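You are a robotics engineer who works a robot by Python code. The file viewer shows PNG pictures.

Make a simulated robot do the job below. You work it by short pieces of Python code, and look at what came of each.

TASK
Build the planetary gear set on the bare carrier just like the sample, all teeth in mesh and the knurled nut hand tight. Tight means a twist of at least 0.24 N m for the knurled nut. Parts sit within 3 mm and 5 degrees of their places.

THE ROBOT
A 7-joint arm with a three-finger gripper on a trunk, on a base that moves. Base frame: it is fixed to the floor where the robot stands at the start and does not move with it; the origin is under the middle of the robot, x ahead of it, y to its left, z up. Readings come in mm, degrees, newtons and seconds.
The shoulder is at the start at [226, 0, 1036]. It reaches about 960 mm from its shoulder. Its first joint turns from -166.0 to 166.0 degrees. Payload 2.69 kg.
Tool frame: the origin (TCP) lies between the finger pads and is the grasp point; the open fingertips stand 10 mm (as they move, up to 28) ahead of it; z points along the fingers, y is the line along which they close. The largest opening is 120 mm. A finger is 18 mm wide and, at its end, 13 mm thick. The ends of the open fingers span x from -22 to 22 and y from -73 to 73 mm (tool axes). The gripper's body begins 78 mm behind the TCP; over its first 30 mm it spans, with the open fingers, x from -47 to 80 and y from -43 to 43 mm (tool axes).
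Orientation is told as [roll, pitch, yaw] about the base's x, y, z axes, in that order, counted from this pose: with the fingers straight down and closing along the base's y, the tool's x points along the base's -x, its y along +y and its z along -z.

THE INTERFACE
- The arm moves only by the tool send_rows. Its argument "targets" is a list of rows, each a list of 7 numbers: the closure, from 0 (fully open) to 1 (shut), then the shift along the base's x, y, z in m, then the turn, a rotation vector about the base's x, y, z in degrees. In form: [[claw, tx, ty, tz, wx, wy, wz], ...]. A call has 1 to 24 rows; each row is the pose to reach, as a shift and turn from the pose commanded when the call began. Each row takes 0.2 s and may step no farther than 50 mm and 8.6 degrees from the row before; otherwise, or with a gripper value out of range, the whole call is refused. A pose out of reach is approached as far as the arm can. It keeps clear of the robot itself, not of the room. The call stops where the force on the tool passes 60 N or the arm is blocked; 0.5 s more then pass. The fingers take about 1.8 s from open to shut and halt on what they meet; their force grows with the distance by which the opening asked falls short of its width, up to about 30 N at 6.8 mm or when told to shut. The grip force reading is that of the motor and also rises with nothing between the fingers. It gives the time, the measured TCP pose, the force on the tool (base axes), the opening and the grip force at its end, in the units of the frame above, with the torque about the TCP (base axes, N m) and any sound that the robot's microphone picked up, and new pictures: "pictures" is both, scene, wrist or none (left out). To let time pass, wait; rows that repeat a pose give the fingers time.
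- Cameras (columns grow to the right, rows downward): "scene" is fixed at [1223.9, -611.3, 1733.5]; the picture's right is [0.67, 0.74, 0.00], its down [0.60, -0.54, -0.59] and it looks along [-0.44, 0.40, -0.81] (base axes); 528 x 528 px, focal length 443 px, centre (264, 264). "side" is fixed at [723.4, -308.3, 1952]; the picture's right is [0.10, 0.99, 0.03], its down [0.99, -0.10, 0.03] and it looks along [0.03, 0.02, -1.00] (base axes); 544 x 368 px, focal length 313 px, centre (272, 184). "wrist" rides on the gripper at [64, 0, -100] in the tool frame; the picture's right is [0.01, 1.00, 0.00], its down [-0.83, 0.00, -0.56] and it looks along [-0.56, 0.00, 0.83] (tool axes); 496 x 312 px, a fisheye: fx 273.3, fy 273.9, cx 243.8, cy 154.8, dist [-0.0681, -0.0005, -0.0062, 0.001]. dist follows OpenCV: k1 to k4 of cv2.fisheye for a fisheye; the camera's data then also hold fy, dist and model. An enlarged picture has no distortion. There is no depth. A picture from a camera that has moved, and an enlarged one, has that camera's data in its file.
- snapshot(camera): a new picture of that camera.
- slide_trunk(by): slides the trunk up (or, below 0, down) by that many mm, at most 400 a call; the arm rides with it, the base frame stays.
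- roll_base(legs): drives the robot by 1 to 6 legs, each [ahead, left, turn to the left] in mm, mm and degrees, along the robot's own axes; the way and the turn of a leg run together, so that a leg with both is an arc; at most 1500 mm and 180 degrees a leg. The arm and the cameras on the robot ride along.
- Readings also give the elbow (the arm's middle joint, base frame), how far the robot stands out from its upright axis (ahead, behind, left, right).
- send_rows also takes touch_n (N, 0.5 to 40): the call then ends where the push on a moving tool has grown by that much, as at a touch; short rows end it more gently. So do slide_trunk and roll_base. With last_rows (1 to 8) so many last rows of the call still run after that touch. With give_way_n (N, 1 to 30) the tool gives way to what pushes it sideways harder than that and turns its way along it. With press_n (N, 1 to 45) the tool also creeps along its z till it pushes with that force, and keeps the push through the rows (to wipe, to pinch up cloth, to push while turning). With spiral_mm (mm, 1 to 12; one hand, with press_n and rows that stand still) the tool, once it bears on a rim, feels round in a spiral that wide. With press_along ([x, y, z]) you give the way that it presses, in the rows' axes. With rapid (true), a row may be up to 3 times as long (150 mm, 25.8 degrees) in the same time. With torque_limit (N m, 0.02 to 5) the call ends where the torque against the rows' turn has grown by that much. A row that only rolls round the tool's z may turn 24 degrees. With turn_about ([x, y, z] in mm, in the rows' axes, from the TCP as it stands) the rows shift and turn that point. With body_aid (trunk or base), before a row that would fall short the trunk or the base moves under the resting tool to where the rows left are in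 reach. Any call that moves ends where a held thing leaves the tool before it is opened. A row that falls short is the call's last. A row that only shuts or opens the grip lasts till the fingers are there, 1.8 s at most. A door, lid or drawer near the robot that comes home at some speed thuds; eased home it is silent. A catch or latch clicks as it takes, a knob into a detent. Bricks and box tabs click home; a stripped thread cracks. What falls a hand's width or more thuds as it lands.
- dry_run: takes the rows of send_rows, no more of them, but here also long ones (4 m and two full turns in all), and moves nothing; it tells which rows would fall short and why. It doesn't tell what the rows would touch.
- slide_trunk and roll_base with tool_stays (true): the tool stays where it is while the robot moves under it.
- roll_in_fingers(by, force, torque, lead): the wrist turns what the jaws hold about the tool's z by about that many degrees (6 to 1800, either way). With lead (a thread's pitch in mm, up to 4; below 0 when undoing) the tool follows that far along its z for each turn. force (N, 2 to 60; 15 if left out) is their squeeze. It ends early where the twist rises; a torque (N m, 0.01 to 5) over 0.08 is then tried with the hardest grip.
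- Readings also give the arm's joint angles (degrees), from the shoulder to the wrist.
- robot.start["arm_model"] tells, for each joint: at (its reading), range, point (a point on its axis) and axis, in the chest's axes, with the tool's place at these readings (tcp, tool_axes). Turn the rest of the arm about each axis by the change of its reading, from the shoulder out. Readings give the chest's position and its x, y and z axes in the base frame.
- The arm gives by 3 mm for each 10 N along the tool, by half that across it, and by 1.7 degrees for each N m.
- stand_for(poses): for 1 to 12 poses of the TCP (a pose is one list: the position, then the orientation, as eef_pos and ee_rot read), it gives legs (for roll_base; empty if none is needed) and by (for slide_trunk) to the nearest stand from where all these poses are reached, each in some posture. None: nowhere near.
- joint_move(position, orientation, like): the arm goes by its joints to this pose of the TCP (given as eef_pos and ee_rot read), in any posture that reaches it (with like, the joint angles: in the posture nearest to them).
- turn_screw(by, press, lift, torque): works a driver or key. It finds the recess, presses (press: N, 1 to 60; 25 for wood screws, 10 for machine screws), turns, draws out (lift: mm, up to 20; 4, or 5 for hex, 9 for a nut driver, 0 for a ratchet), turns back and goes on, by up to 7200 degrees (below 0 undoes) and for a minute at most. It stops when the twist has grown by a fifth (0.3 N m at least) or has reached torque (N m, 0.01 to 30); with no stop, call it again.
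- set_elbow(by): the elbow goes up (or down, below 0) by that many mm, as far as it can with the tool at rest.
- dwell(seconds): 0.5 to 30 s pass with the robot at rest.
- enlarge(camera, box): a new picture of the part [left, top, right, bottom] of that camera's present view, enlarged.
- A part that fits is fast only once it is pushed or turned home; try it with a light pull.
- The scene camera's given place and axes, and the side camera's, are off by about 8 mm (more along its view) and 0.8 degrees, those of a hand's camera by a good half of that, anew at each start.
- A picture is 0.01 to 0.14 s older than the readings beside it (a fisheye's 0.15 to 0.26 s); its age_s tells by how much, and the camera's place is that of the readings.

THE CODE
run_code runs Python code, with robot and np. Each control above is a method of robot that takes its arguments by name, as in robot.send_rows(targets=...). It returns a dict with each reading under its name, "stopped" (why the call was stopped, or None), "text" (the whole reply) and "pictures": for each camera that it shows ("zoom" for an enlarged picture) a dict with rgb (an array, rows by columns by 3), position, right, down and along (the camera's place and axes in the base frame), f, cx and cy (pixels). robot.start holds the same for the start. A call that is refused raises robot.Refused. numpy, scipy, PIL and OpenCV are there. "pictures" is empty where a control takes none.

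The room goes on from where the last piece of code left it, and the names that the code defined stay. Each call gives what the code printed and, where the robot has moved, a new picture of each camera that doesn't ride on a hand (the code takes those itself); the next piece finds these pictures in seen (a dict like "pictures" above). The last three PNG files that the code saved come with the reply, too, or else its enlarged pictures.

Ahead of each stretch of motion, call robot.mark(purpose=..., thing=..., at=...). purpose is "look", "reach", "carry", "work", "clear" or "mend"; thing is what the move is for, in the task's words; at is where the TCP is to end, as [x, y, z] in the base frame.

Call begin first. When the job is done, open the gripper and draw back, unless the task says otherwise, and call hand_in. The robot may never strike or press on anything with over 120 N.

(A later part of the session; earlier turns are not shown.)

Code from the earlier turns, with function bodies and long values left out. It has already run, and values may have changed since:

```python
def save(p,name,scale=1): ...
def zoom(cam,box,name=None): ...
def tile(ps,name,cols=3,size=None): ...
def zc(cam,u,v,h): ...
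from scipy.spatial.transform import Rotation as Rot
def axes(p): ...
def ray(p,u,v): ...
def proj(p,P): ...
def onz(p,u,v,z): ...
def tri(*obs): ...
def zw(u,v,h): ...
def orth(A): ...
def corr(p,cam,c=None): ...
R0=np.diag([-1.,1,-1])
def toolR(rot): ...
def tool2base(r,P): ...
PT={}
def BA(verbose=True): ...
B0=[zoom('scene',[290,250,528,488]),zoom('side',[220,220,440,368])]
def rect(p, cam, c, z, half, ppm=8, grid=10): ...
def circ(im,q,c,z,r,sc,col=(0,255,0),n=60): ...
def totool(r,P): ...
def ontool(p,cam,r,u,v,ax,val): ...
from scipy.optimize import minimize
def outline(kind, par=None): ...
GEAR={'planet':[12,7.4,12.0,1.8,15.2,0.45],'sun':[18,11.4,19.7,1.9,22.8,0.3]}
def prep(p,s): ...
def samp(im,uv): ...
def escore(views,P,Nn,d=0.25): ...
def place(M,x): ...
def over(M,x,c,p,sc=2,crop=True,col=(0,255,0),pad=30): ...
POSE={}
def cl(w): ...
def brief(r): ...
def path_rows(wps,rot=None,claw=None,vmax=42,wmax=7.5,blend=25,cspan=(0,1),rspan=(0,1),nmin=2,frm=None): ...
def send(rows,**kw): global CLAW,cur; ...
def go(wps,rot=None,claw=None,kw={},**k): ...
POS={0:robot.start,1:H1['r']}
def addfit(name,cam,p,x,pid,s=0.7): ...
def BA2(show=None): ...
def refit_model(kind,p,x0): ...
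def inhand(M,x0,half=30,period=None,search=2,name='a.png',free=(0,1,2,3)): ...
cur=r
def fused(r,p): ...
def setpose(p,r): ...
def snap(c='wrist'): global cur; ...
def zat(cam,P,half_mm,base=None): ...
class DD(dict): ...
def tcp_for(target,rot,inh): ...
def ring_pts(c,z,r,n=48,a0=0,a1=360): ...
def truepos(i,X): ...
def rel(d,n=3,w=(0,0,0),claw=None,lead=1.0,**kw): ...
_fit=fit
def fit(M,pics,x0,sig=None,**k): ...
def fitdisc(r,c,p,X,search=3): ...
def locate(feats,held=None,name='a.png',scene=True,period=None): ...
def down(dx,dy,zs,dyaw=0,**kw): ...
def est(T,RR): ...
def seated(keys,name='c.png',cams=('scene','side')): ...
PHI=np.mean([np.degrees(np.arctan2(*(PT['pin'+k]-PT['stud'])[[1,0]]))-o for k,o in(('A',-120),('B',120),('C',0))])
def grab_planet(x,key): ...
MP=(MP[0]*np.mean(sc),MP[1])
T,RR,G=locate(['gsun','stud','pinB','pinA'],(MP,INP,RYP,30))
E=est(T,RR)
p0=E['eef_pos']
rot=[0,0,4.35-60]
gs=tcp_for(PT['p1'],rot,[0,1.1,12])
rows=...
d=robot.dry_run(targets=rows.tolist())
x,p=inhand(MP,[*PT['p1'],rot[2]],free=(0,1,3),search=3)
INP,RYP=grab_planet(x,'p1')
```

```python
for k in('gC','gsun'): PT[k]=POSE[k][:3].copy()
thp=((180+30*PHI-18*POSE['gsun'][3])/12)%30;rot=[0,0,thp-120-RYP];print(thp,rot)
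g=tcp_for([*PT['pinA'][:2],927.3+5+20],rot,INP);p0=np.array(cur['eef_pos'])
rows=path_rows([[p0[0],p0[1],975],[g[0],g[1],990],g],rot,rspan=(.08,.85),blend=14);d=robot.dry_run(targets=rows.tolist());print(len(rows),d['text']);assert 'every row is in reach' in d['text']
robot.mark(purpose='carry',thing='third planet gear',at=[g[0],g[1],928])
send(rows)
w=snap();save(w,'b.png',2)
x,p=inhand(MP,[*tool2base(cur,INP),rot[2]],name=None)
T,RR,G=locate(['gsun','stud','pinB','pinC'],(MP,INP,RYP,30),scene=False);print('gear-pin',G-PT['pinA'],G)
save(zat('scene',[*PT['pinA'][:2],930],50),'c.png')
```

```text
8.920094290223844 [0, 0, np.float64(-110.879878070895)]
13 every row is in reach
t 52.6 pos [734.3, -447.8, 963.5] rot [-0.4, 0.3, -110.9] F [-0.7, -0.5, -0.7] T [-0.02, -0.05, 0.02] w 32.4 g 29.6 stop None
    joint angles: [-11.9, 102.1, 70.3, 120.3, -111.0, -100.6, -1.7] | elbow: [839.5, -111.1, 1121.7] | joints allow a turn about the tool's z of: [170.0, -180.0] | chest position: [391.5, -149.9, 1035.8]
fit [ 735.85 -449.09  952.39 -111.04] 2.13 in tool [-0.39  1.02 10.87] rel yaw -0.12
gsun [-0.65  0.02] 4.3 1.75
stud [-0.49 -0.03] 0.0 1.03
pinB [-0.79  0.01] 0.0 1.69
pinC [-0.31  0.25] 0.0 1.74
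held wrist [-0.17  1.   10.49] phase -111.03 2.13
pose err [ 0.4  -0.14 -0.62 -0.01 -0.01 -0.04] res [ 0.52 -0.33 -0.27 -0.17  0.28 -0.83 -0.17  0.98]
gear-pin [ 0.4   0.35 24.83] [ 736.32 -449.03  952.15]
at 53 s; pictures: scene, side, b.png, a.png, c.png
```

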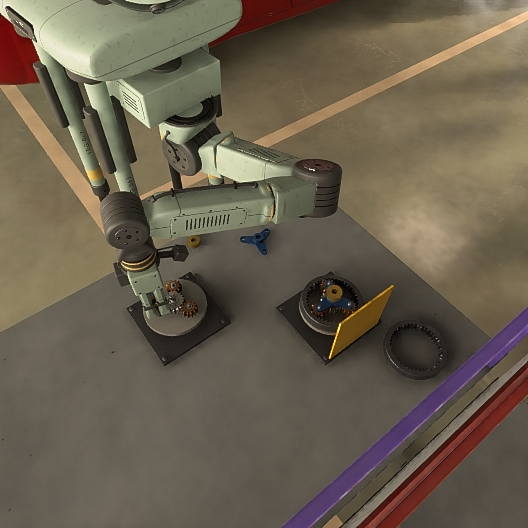

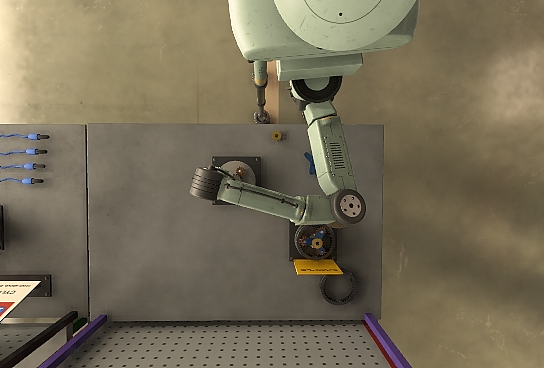

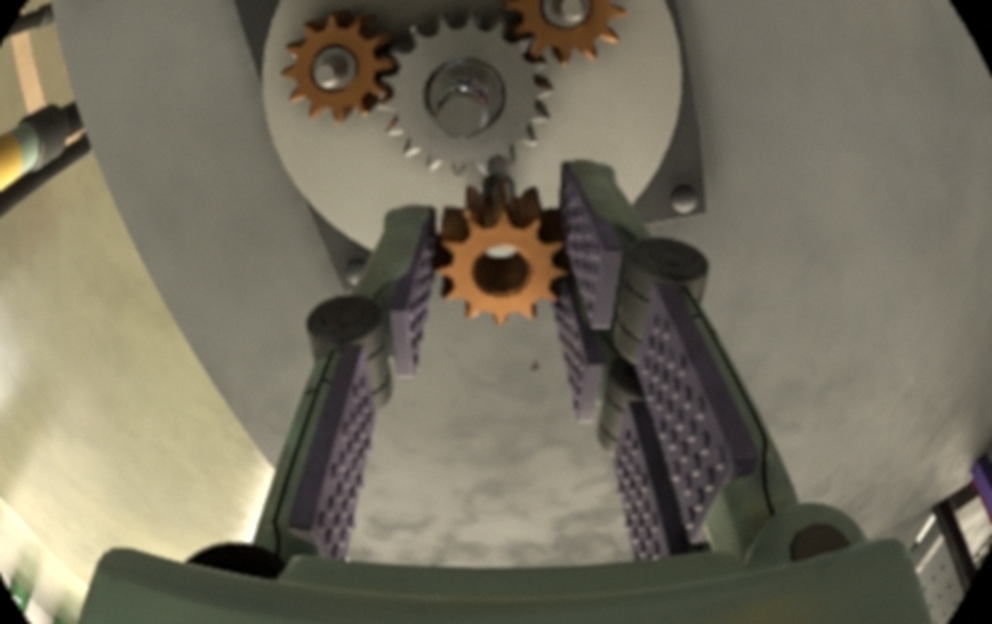

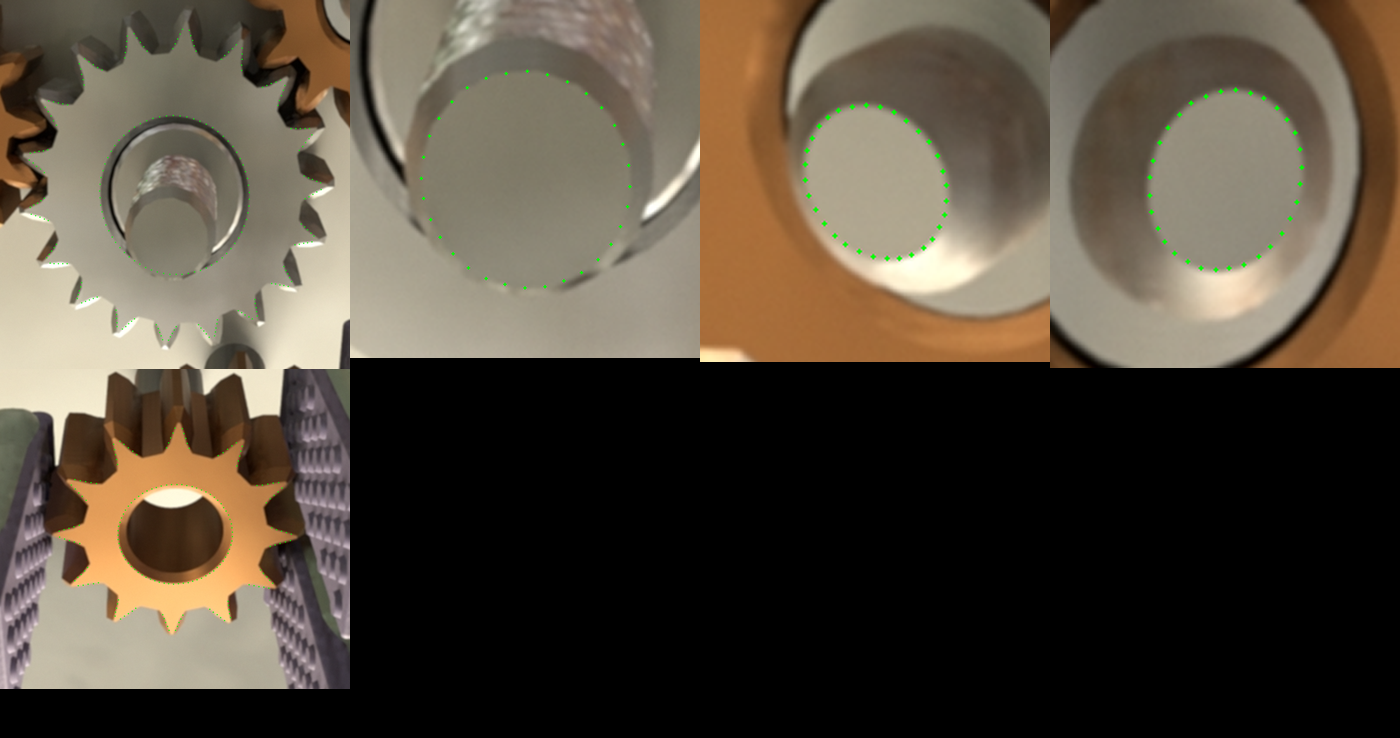

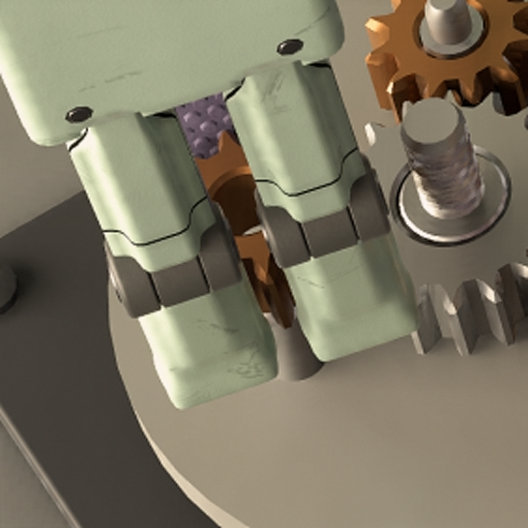

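```python
INP=np.array([-0.35,1.02,10.8])
rel([-0.2,-0.2,-12],3,lead=.6,touch_n=6)
T,RR,G=locate(['gsun','stud','pinB','pinC'],(MP,INP,RYP,30),scene=False);e=G-PT['pinA'];print('gear-pin',e,G)
assert cur['stopped'] is None and np.hypot(*e[:2])<2
h=G[2]-917.2
down(-e[0],-e[1],[1.2,3.5,6,10,14,18,h-2,h,h+1.5,h+3.2],touch_n=7)
T,RR,G=locate(['gsun','stud','pinB','pinC'],(MP,INP,RYP,30),scene=False);e=G-PT['pinA'];print('gear-pin',e,G)
```

```text
t 53.5 pos [735.1, -449.3, 950.4] rot [-0.4, 0.3, -110.9] F [-0.4, 0.7, -1.2] T [0.02, 0.02, -0.04] w 32.4 g 30.0 stop None
    joint angles: [-12.0, 101.2, 71.6, 121.1, -109.6, -99.9, -1.9] | elbow: [840.7, -109.8, 1115.2] | joints allow a turn about the tool's z of: [170.0, -180.0] | chest position: [391.6, -149.9, 1035.8]
gsun [1.45 0.75] 4.7 1.43
stud [1.61 0.75] 0.0 1.55
pinB [1.86 0.63] 0.0 1.74
pinC [1.18 0.9 ] 0.0 1.76
held wrist [-0.41  1.05 10.8 ] phase -111.03 2.15
pose err [-1.41 -0.66  0.78  0.01  0.   -0.01] res [ 0.11 -0.29 -0.7  -0.24 -0.94  0.15  0.91  0.92]
gear-pin [-0.44 -0.65 13.41] [ 735.48 -450.03  940.73]
t 56.3 pos [736.0, -446.7, 929.1] rot [-0.1, 0.2, -110.9] F [-0.6, 0.9, 0.1] T [-0.04, 0.0, -0.02] w 32.4 g 30.1 stop stopped in row 10: the force on the tool changed by as much as was asked; the commanded pose now lies on the row's line, as far along as the tool got
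    joint angles: [-12.1, 99.2, 73.9, 122.6, -106.8, -98.5, -2.3] | elbow: [844.6, -111.1, 1102.6] | joints allow a turn about the tool's z of: [170.0, -180.0] | chest position: [391.5, -149.8, 1035.7] | stopped in row 10: the force on the tool changed by as much as was asked; the commanded pose now lies on the row's line, as far along as the tool got
gsun [0.46 2.19] 4.9 1.78
stud [0.22 1.98] 0.0 1.47
pinB [-0.26  2.18] 0.0 1.76
pinC [0.72 2.29] 0.0 1.7
held wrist [-0.42  1.04 10.8 ] phase -111.09 2.08
pose err [-0.46 -2.27 -0.93 -0.02  0.   -0.03] res [-0.44  0.76  0.25 -0.22  0.94 -0.77 -0.54  0.91]
gear-pin [  0.32  -0.63 -10.73] [ 736.25 -450.    916.59]
at 56 s; pictures: scene, side, a.png
```

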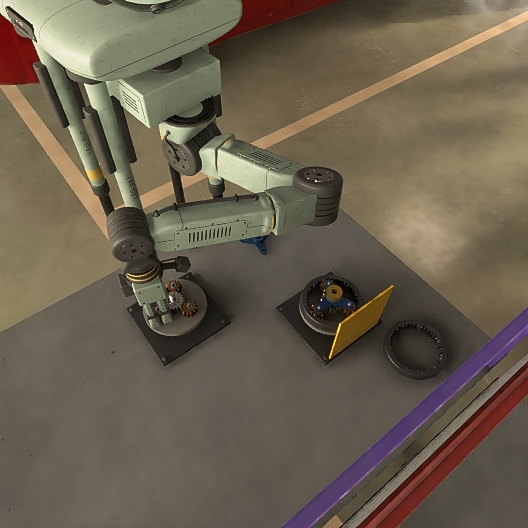

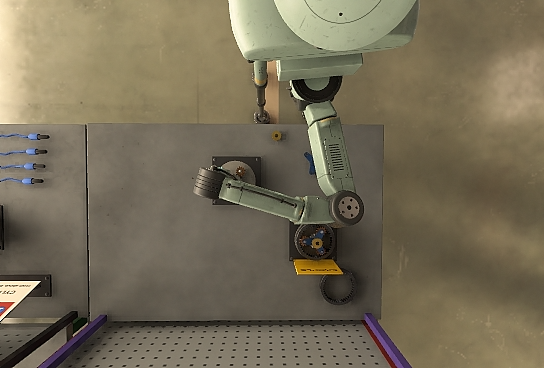

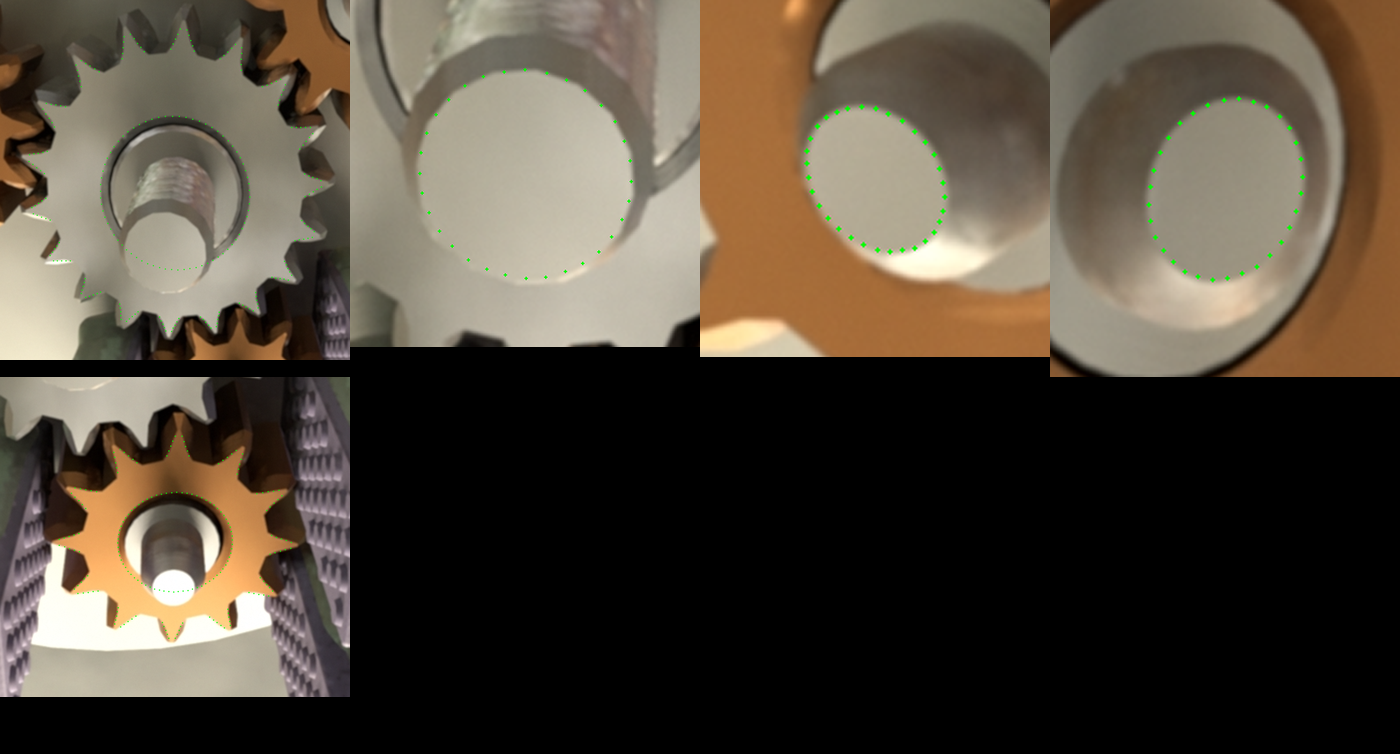

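```python
GEAR['ring']=[42,64.0,55.0,2.2,52.5,0.5];MR=outline('ring')
ps=[('scene',zat('scene',[1149,-91,867],75)),('side',zat('side',[1149,-91,867],75))]
x,s=fit(MR,ps[:1],[1148.8,-90.7,867.3,0],period=360/42,search=2);print(x,s)
def refit2(kind,pics,x0,idx=(1,3,5)):
    par=np.array(GEAR[kind],float);views=[(corr(p,c),prep(p,.8)) for c,p in pics];idx=list(idx);n=3+len(idx)
    def f(v):
        y=np.array(x0,float);y[[0,1,3]]+=v[:3];q=par.copy();q[idx]+=v[3:]
        return -escore(views,*place(outline(kind,q),y),d=.2)
    v=np.zeros(n)
    for _ in range(2): v=minimize(f,v,method='Nelder-Mead',options=dict(initial_simplex=v+np.r_[np.zeros((1,n)),-np.eye(n)*.2],xatol=.01,fatol=1e-5)).x
    par[idx]+=v[3:];print(v,par,f(v));return par
GEAR['ring']=refit2('ring',ps[:1],x);MR=outline('ring')
x,s=fit(MR,ps,x,free=(0,1,2,3));print(x,s);POSE['ring']=x;PT['ring']=x[:3].copy()
tile([over(MR,x,c,p,sc=3) for c,p in ps],'a.png',cols=2,size=800)
```

```text
[1148.54  -91.43  867.3     1.63] 1.0875907409823178
[ 0.16 -0.02 -0.15  0.12 -0.54 -0.17] [42.   64.12 55.    1.66 52.5   0.33] -0.9705478641650953
[1148.65  -91.57  867.36    1.5 ] 1.0837225134999646
at 56 s; pictures: a.png
```

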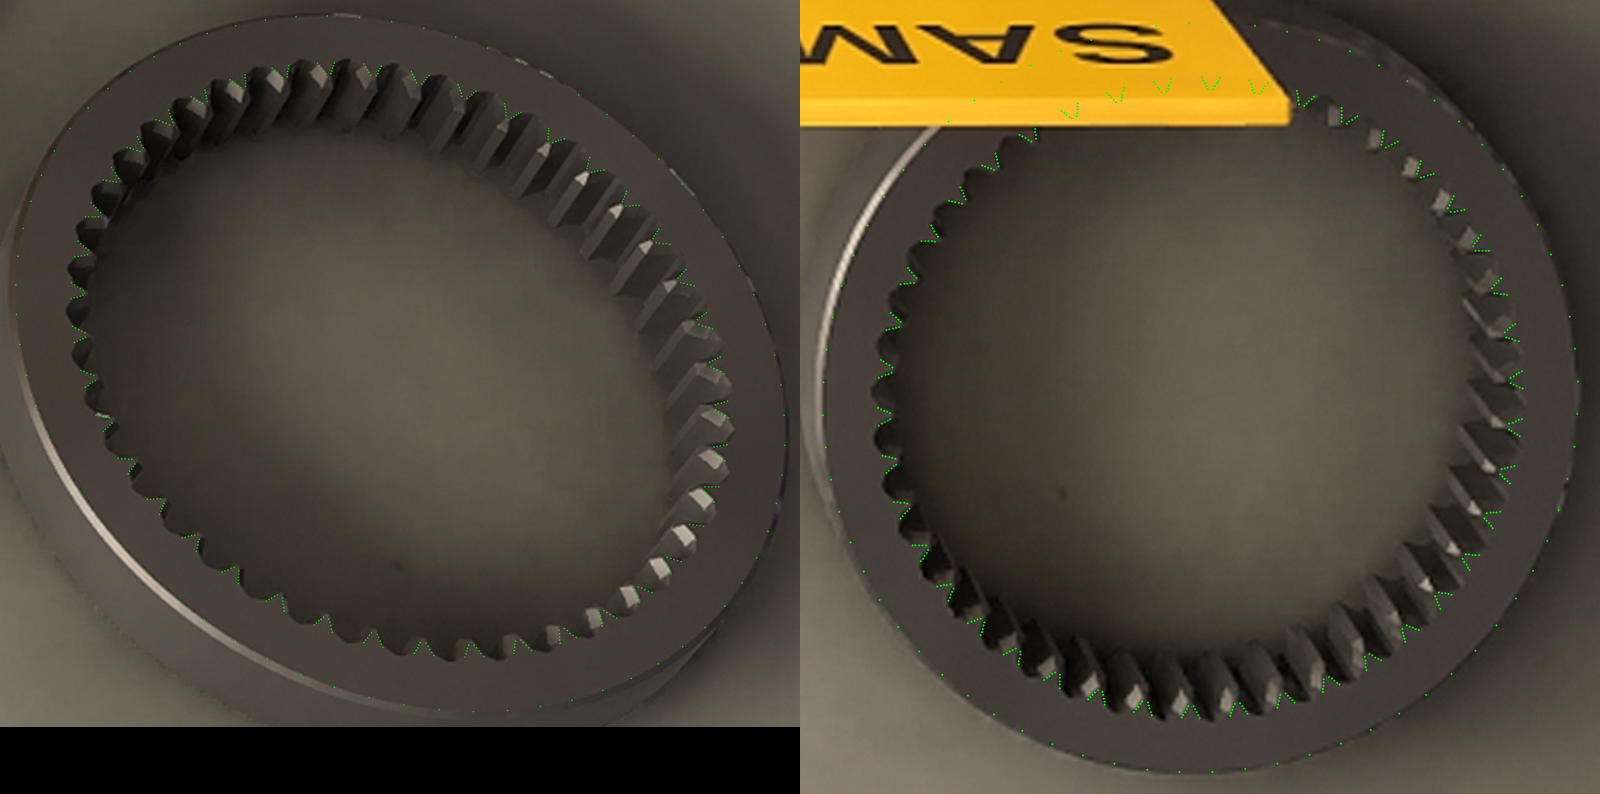

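```python
E=est(T,RR);p0=E['eef_pos']
rot=[0,0,POSE['ring'][3]+10*360/42-90];gs=tcp_for(PT['ring'],rot,[0,-57.5,10]);print(rot,gs)
rows=path_rows([[p0[0],p0[1],1005],[985,-190,1072],[1105,-65,1070],[gs[0],gs[1],1005],[gs[0],gs[1],908]],rot,cl(34),cspan=(.25,.7),rspan=(.1,.8),blend=15,vmax=45,wmax=8.2,frm=E)
rows[:,0]=np.linspace(cl(40),cl(34),len(rows));rows[:4,0]=cl(40)
print(len(rows));print(np.c_[rows[:,1:4]*1000+p0,rows[:,6]])
d=robot.dry_run(targets=rows.tolist());print(d['text'])
r2=np.vstack([rows[1::2],rows[-1],rows[-1]+[0,0,0,-.032,0,0,0],rows[-1]+[0,0,0,.07,0,0,0],rows[-1]+[0,-.012,0,.16,0,0,0],rows[-1]+[0,-.05,-.02,.17,0,0,0]])
print(robot.dry_run(targets=r2.tolist())['text'])
print(onz(corr(B0[1],'side'),(1326-800)*.68,343*.68,847))
```

```text
[0, 0, np.float64(-2.78584804876796)] [1151.45  -34.14  877.36]
22
[[ 735.44 -449.29  936.      0.  ]
 [ 735.44 -449.28  961.01    0.  ]
 [ 738.09 -446.53  997.      0.  ]
 [ 760.13 -423.63 1011.59    6.54]
 [ 788.06 -394.62 1019.13   14.46]
 [ 816.01 -365.57 1026.63   22.39]
 [ 843.97 -336.53 1034.14   30.31]
 [ 871.92 -307.48 1041.64   38.23]
 [ 899.88 -278.44 1049.15   46.16]
 [ 927.83 -249.39 1056.65   54.08]
 [ 955.79 -220.35 1064.16   62.01]
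 [ 983.8  -191.24 1070.67   69.93]
 [1012.12 -161.75 1071.54   77.85]
 [1040.52 -132.17 1071.07   85.78]
 [1068.91 -102.59 1070.6    93.7 ]
 [1097.01  -73.74 1068.63  101.63]
 [1121.19  -54.28 1047.21  108.16]
 [1142.75  -39.92 1015.87  108.16]
 [1151.31  -34.23  978.67  108.16]
 [1151.45  -34.14  939.98  108.16]
 [1151.45  -34.14  915.79  108.16]
 [1151.45  -34.14  908.    108.16]]
every row is in reach
every row is in reach
[1261.52   -3.19  847.  ]
at 56 s; pictures: scene, side
```

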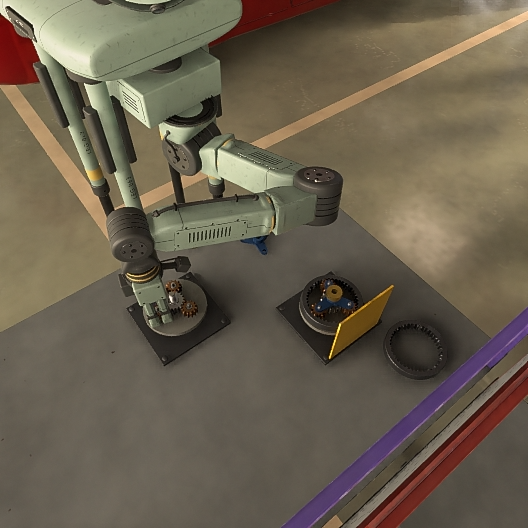

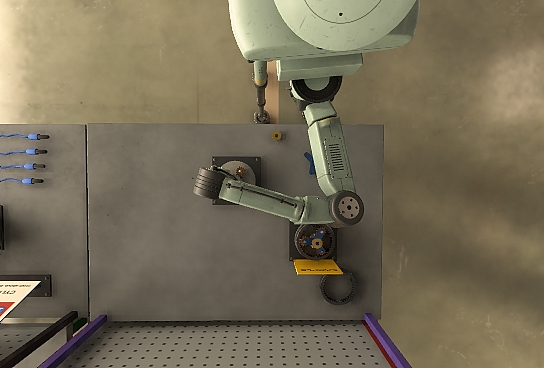

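```python
robot.mark(purpose='clear',thing='third planet gear',at=[p0[0],p0[1],997])
send([[cl(40),0,0,0,0,0,0]])
robot.mark(purpose='reach',thing='ring gear',at=gs.tolist())
send(rows)
w=snap();save(w,'b.png',2)
x,p=inhand(MR,POSE['ring'],half=72,free=(0,1,3),search=2.5);H10=dict(r=cur,w=p,x=x)
PT['gA']=np.array([*PT['pinA'][:2],917.2]);POSE['gA']=np.r_[PT['gA'],9]
seated(['gsun','gA','gB','gC'])
```

```text
t 56.8 pos [736.0, -446.7, 929.0] rot [-0.1, 0.2, -110.9] F [0.0, 0.5, 0.4] T [0.01, 0.0, 0.01] w 40.7 g 0.0 stop None
    mean force: [0.24, 0.02, 0.37] | joint angles: [-12.1, 99.2, 73.9, 122.6, -106.8, -98.5, -2.3] | elbow: [844.6, -111.1, 1102.6] | joints allow a turn about the tool's z of: [170.0, -180.0] | chest position: [391.5, -149.9, 1035.8]
t 61.6 pos [1151.1, -32.5, 908.2] rot [-0.2, 0.2, -3.1] F [1.3, -0.6, -0.3] T [0.02, -0.01, 0.02] w 34.5 g 0.1 stop None
    joint angles: [-36.2, 98.0, 85.7, 51.2, -93.8, -98.5, -12.7] | elbow: [802.7, 30.2, 1088.4] | joints allow a turn about the tool's z of: [180.0, -160.0] | chest position: [391.2, -149.0, 1036.8]
fit [1148.26  -91.7   867.36    1.81] 0.94 in tool [ -0.24 -58.77  41.4 ] rel yaw 4.97
gsun [ 739.7  -412.16  917.3     4.89] 1.59
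gA [ 736.47 -449.22  917.27    8.91] 1.51
gB [ 709.03 -389.98  917.25    9.  ] 1.51
gC [ 774.25 -397.1   917.28    8.84] 1.48
at 62 s; pictures: scene, side, b.png, a.png, c.png
```

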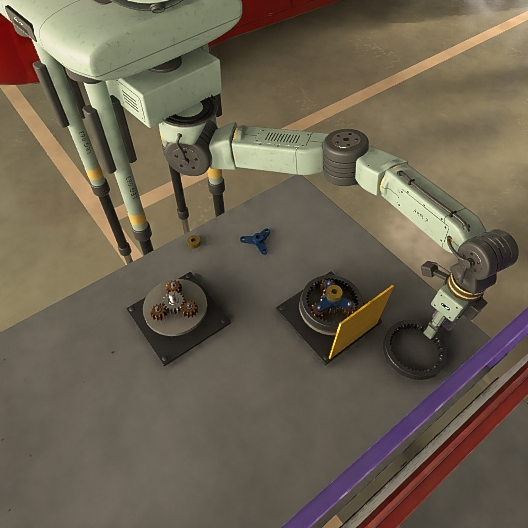

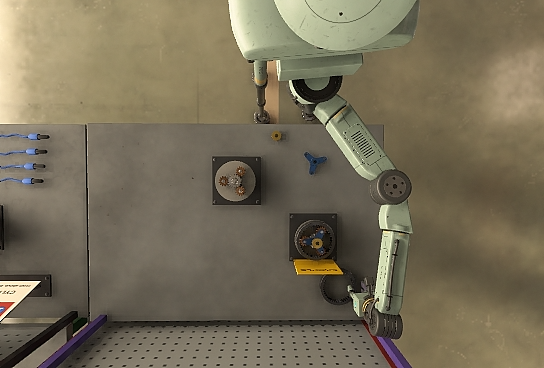

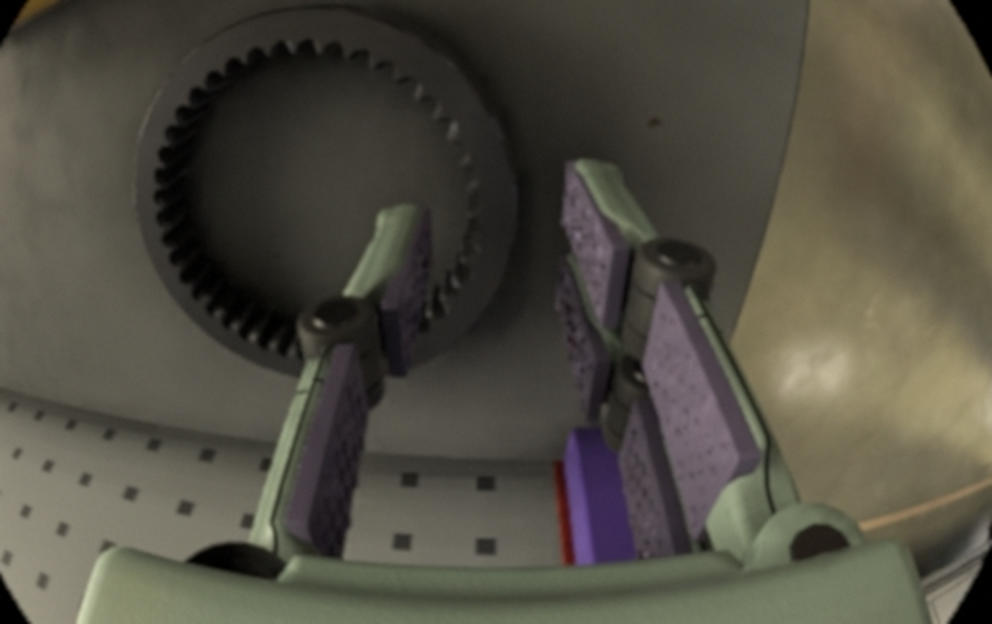

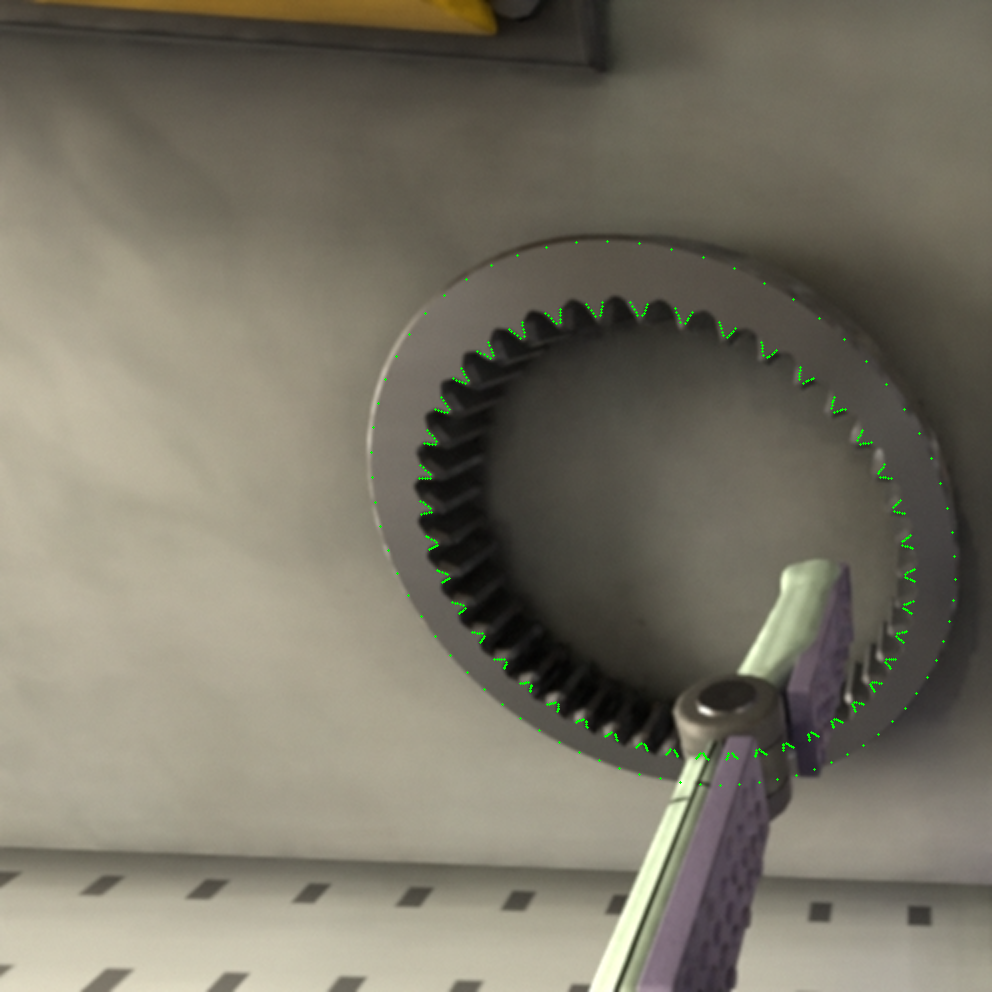

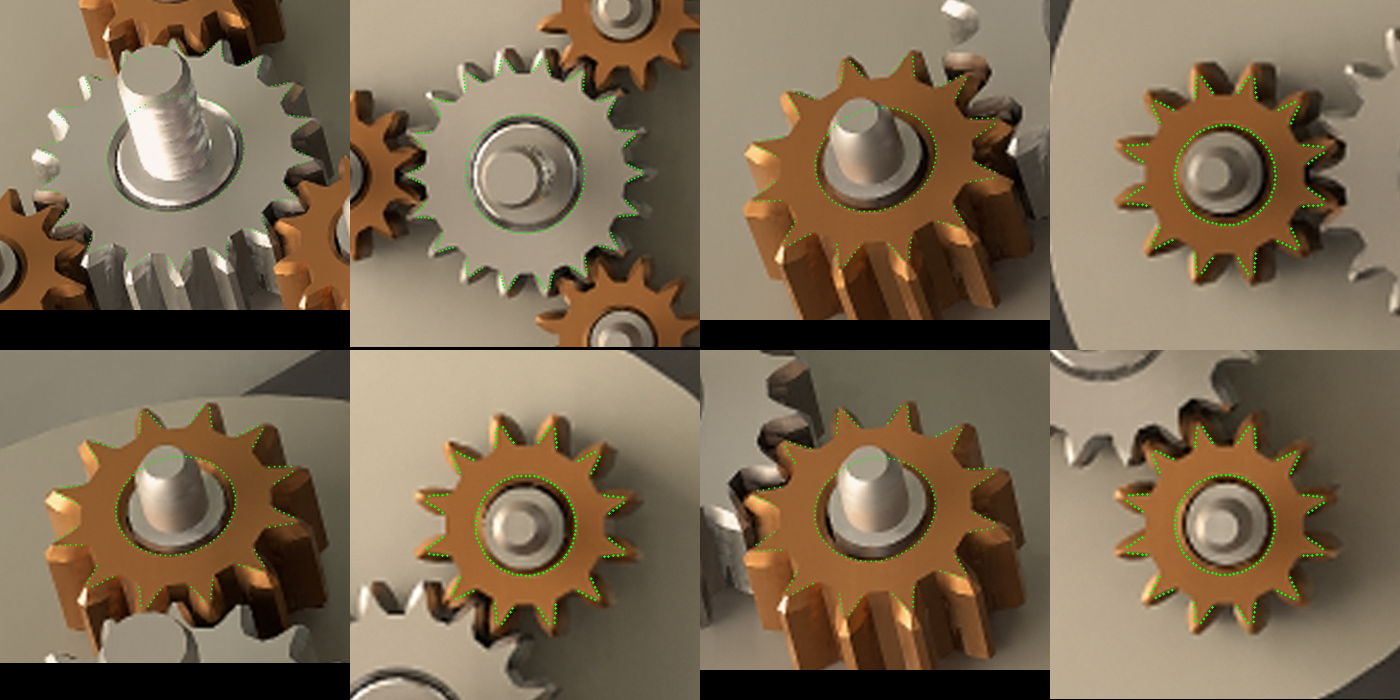

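```python
for k in('gA','gB','gC','gsun'): PT[k]=POSE[k][:3].copy()
rot=[0,0,1.7+10*360/42-90];gs=tcp_for(x[:3],rot,[0,-57.5,11])
go([gs],rot,cl(26),vmax=11)
w=snap();x,p=inhand(MR,POSE['ring'],half=72,name=None)
e=totool(cur,x[:3])-[0,-57.5,11];print(e);e[2]=0;assert np.linalg.norm(e)<3.5
d=toolR(cur['ee_rot'])@e*0.7/1000
send([[cl(20),*d,0,0,0],[1,*d,0,0,0]])
w=snap();x,p=inhand(MR,x,half=72);INR=totool(cur,x[:3]);RYR=x[3]-cur['ee_rot'][2]
save(zat('wrist',tool2base(cur,[0,0,12]),30),'b.png')
```

```text
t 63.1 pos [1152.5, -34.8, 879.9] rot [0.3, -0.1, -2.1] F [0.4, 0.4, -0.2] T [0.0, -0.02, 0.0] w 25.1 g 0.0 stop None
    joint angles: [-37.0, 96.4, 87.8, 53.5, -93.6, -95.5, -14.8] | elbow: [799.4, 36.0, 1074.6] | joints allow a turn about the tool's z of: [180.0, -160.0] | chest position: [391.3, -150.4, 1035.9]
fit [1149.17  -92.35  868.81    2.05] 0.82 in tool [  1.3  -57.77   9.72] rel yaw 4.16
[ 1.3  -0.27 -1.28]
t 64.3 pos [1149.6, -34.6, 878.6] rot [0.4, -0.1, -2.2] F [0.0, 0.9, 0.2] T [-0.01, -0.03, -0.08] w 14.9 g 29.6 stop None
    joint angles: [-37.3, 96.4, 87.7, 54.1, -93.5, -95.6, -15.1] | elbow: [796.4, 39.7, 1074.5] | joints allow a turn about the tool's z of: [180.0, -160.0] | chest position: [391.3, -150.4, 1035.9]
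fit [1147.72  -91.92  867.75    2.11] 0.8 in tool [ -0.17 -57.07   9.93] rel yaw 4.31
at 64 s; pictures: scene, side, a.png, b.png
```

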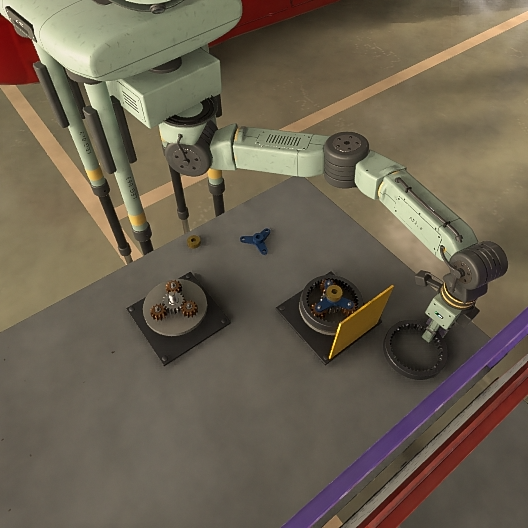

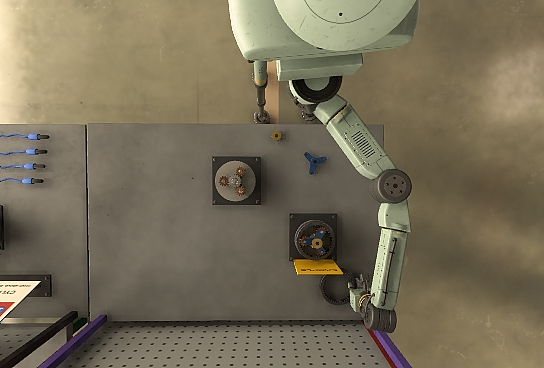

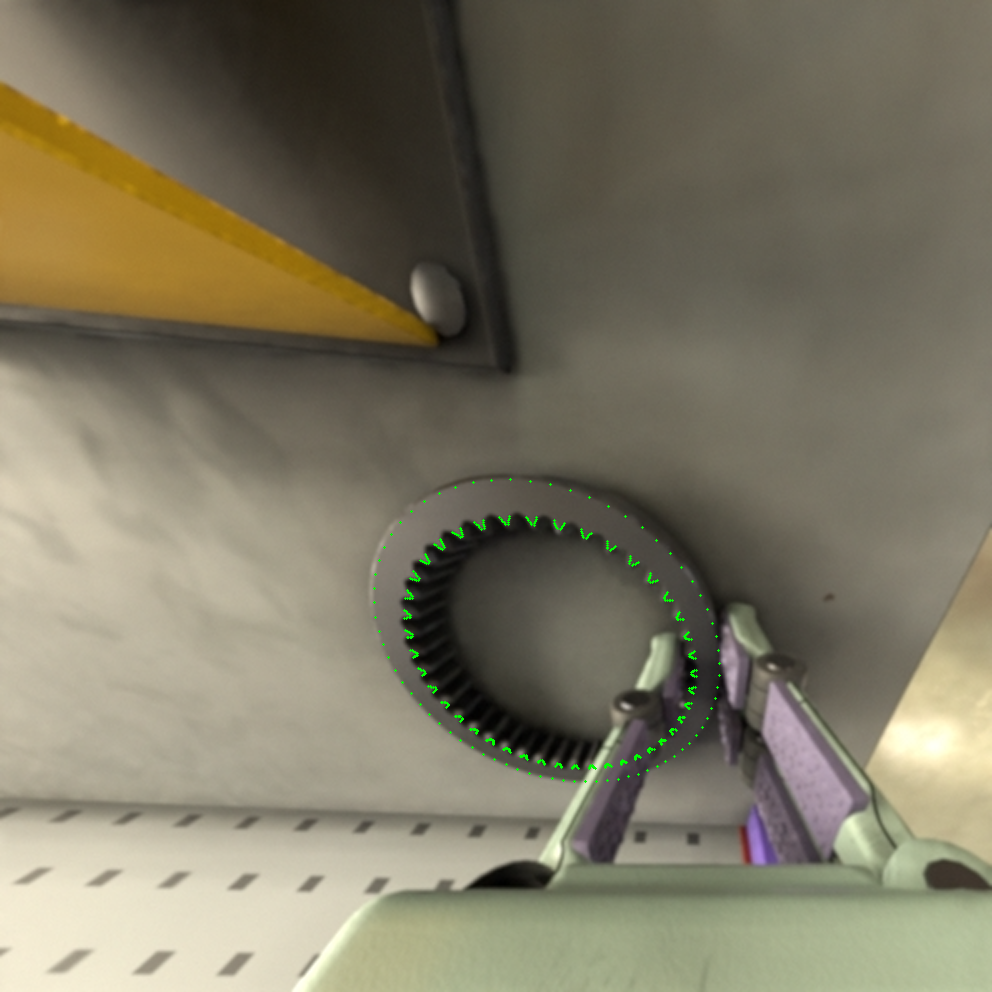

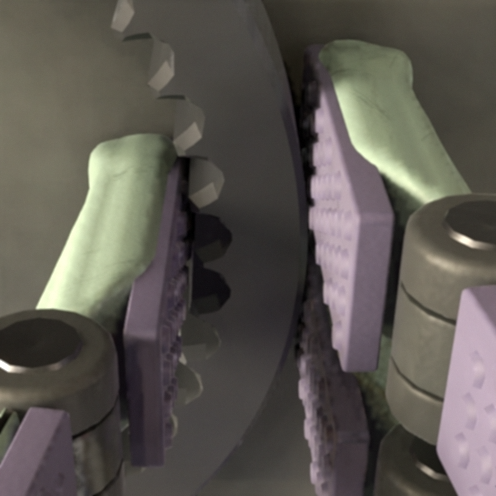

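```python
robot.mark(purpose='carry',thing='ring gear',at=[745.6,-355.3,928])
p0=np.array(cur['eef_pos'])
go([p0+[0,0,35]],vmax=12)
def ringpics(c,w,n=4,half=36):
    ps=[]
    for a in cur['ee_rot'][2]+np.array([135,195,255,315]):
        ps.append(('wrist',zat('wrist',np.array(c[:3])+50*np.array([np.cos(np.radians(a)),np.sin(np.radians(a)),0]),half,w)))
    return ps
def ringfit(x0=None,scene=True,name='a.png'):
    w=snap();x0=np.array([*tool2base(cur,INR),cur['ee_rot'][2]+RYR,0,0]) if x0 is None else x0
    ps=ringpics(x0,w)
    if scene: ps.append(('scene',zat('scene',x0[:3],78)))
    x=x0
    for sg in((6,4),(3,2),(1.5,1.2)): x,s=_fit(MR,ps,x,free=range(6),sig=sg)
    print('ring',x,round(s,3),'in tool',totool(cur,x[:3]),'rel yaw',x[3]-cur['ee_rot'][2],'tool rot',cur['ee_rot'])
    tile([over(MR,x,c,p,crop=False) for c,p in ps],name,cols=3,size=520)
    return x
x=ringfit()
```

```text
t 66.0 pos [1150.1, -34.0, 913.8] rot [-0.1, -0.2, -2.1] F [0.0, -0.2, -6.5] T [0.35, -0.01, -0.01] w 14.9 g 30.1 stop None
    joint angles: [-36.6, 98.6, 85.4, 52.1, -94.1, -98.6, -14.2] | elbow: [797.6, 32.6, 1091.5] | joints allow a turn about the tool's z of: [180.0, -160.0] | chest position: [391.8, -150.3, 1035.8]
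ring [1148.58  -92.76  901.69    2.12    1.64   -0.39] 0.75 in tool [ -0.35 -57.92  11.81] rel yaw 4.27972877231586 tool rot [-0.1  -0.16 -2.16]
at 66 s; pictures: scene, side, a.png
```

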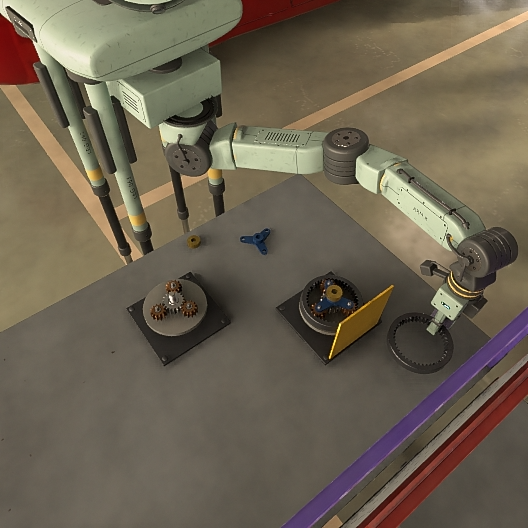

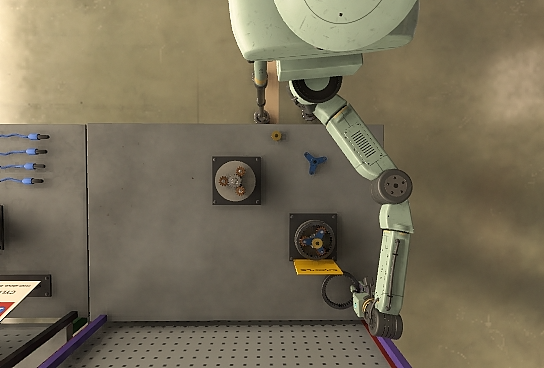

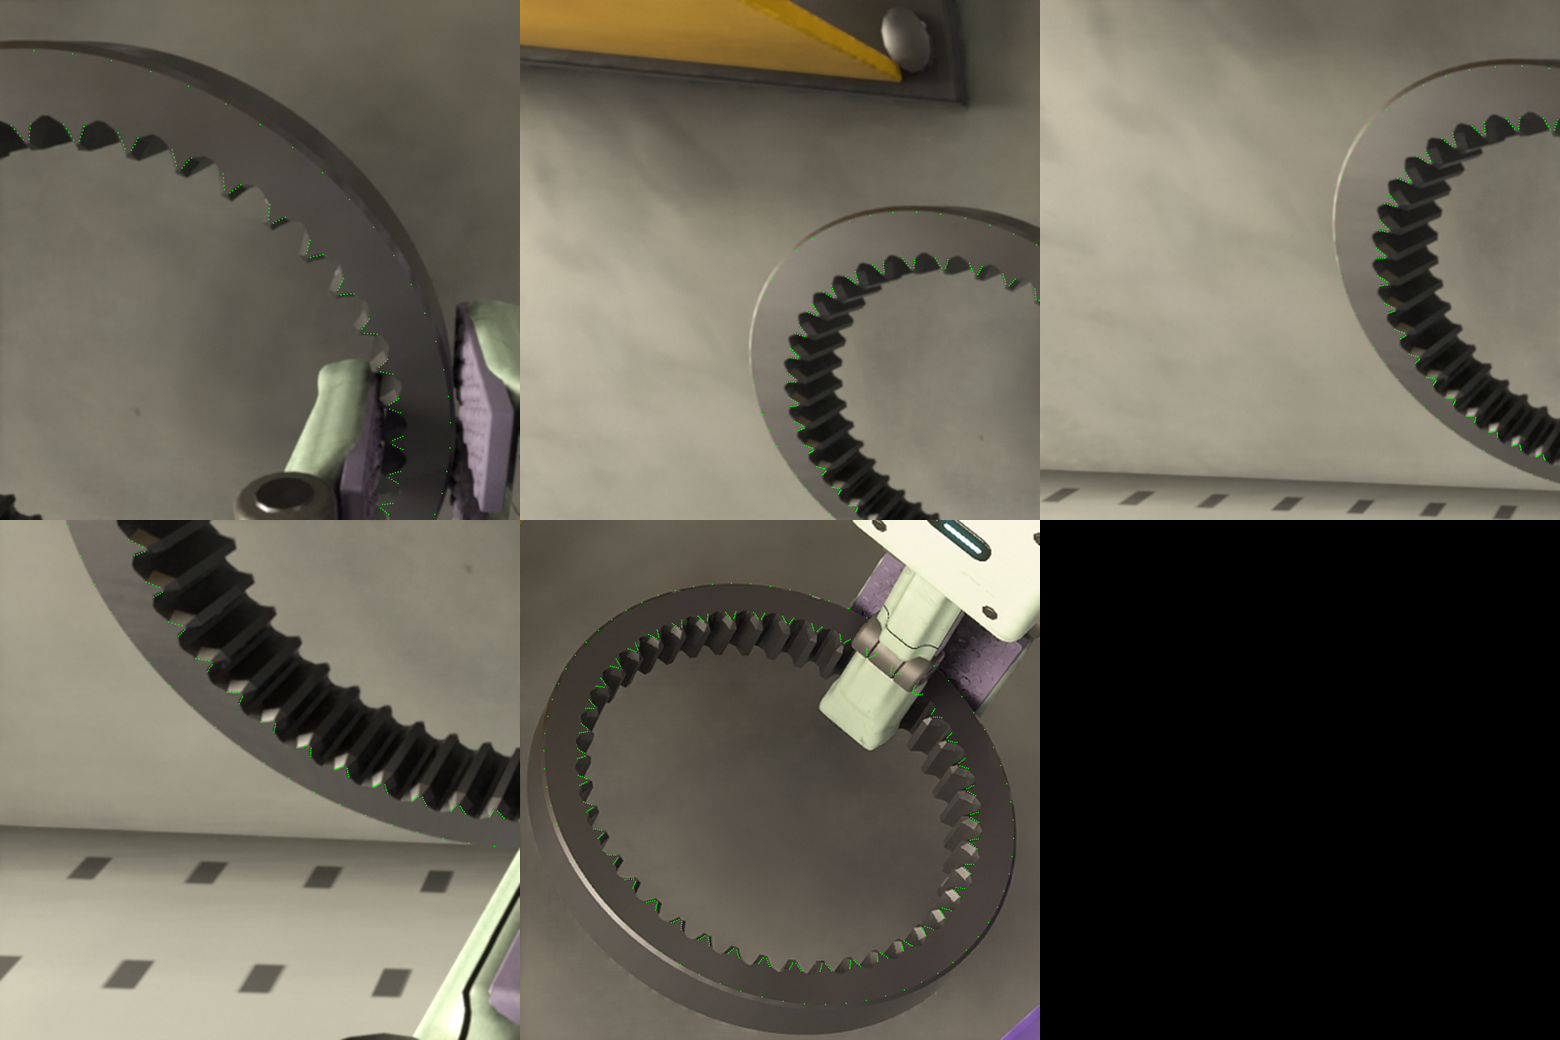

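```python
def ringR(x): return (Rot.from_rotvec(np.radians([x[4],x[5],0]))*Rot.from_euler('z',x[3],degrees=True)).as_matrix()
INR=totool(cur,x[:3]);RYR=x[3]-cur['ee_rot'][2];RIN=toolR(cur['ee_rot']).T@ringR(x)
thp=np.mean([POSE[k][3] for k in('gA','gB','gC')]);THR=PHI+(180+12*(thp-PHI))/42-3*360/42
CEN=np.mean([PT[k] for k in('gA','gB','gC')],axis=0);print(THR,CEN)
rot=Rot.from_matrix(ringR([0,0,0,THR,0,0])@RIN.T@R0).as_euler('xyz',degrees=True)
g=tcp_for([CEN[0],CEN[1],952],rot,INR);print(rot,g);p0=np.array(cur['eef_pos'])
rows=path_rows([[1143,p0[1],1074],[960,-180,1074],[g[0],g[1],1005],g],rot,rspan=(.2,.8),blend=16,vmax=38)
print(len(rows));print(rows[:,1:4]*1000+p0)
d=robot.dry_run(targets=rows.tolist());print(d['text'])
```

```text
-1.6802646277386515 [ 739.91 -412.1   917.27]
[-1.76  0.17 -5.96] [ 745.64 -354.13  962.03]
22
[[1150.02  -34.84  921.16]
 [1148.98  -34.84  943.72]
 [1147.36  -34.84  979.04]
 [1145.66  -34.84 1016.03]
 [1143.44  -35.28 1052.3 ]
 [1129.47  -45.62 1072.67]
 [1101.44  -67.8  1074.  ]
 [1072.44  -90.81 1074.  ]
 [1043.43 -113.82 1074.  ]
 [1014.42 -136.83 1074.  ]
 [ 985.42 -159.84 1073.97]
 [ 956.68 -182.76 1071.83]
 [ 928.66 -205.45 1063.91]
 [ 900.78 -228.1  1054.94]
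 [ 872.9  -250.75 1045.96]
 [ 845.02 -273.4  1036.99]
 [ 817.14 -296.05 1028.01]
 [ 789.26 -318.7  1019.04]
 [ 761.92 -340.9  1009.52]
 [ 746.89 -353.11  989.65]
 [ 745.69 -354.09  969.01]
 [ 745.64 -354.13  962.03]]
every row is in reach
at 66 s; pictures: scene, side
```

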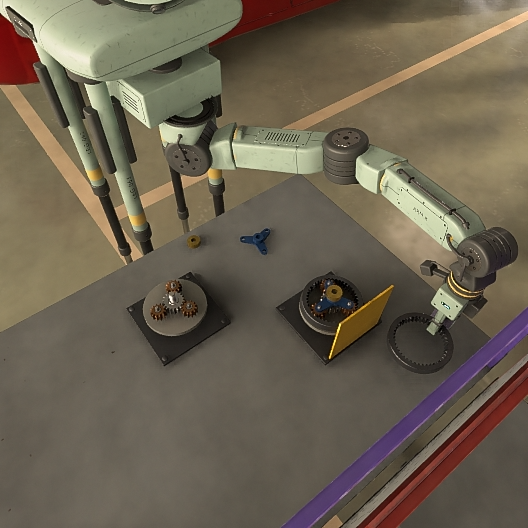

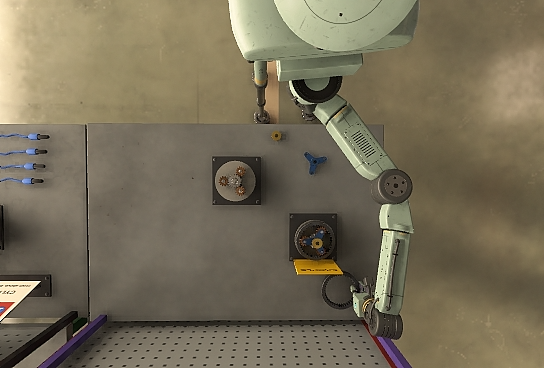

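```python
send(rows)
w=snap();save(w,'b.png',2)
T,RR,_=locate(['gB','gsun','gA','stud','pinB','pinA'],name='c.png')
def settrue(T,RR):
    global cur
    cur=dict(cur);cur.update(est(T,RR));cur['fused']=True
settrue(T,RR)
x=ringfit();print('ring-centre',x[:3]-CEN,'phase err',x[3]-THR)
```

```text
t 70.9 pos [746.5, -354.0, 960.8] rot [-1.3, 0.0, -5.9] F [0.6, -0.2, -6.0] T [0.37, -0.04, 0.02] w 14.9 g 29.7 stop None
    joint angles: [-34.3, 109.6, 68.9, 131.4, -118.4, -90.5, -95.6] | elbow: [787.7, 10.7, 1168.4] | joints allow a turn about the tool's z of: [270.0, -80.0] | chest position: [391.6, -150.5, 1036.2]
gB [ 0.98 -0.16] 9.5 1.29
gsun [ 1.19 -0.18] 5.0 1.63
gA [ 1.21 -0.41] 8.9 1.53
stud [ 1.68 -0.43] 0.0 1.25
pinB [ 1.37 -0.34] 0.0 1.93
pinA [ 1.66 -0.96] 0.0 1.97
pose err [-1.02 -0.05 -0.89  0.02 -0.01 -0.03] res [-0.1   1.03 -0.51  0.97 -0.41  0.77 -0.41 -0.85  0.24 -0.85  0.96 -1.07]
ring [ 739.23 -412.12  949.05   -1.58    0.56   -0.21] 0.895 in tool [ -0.66 -57.94  12.17] rel yaw 4.341731953002453 tool rot [-1.36  0.03 -5.92]
ring-centre [-0.69 -0.02 31.78] phase err 0.10059806096918811
at 71 s; pictures: scene, side, b.png, c.png, a.png
```

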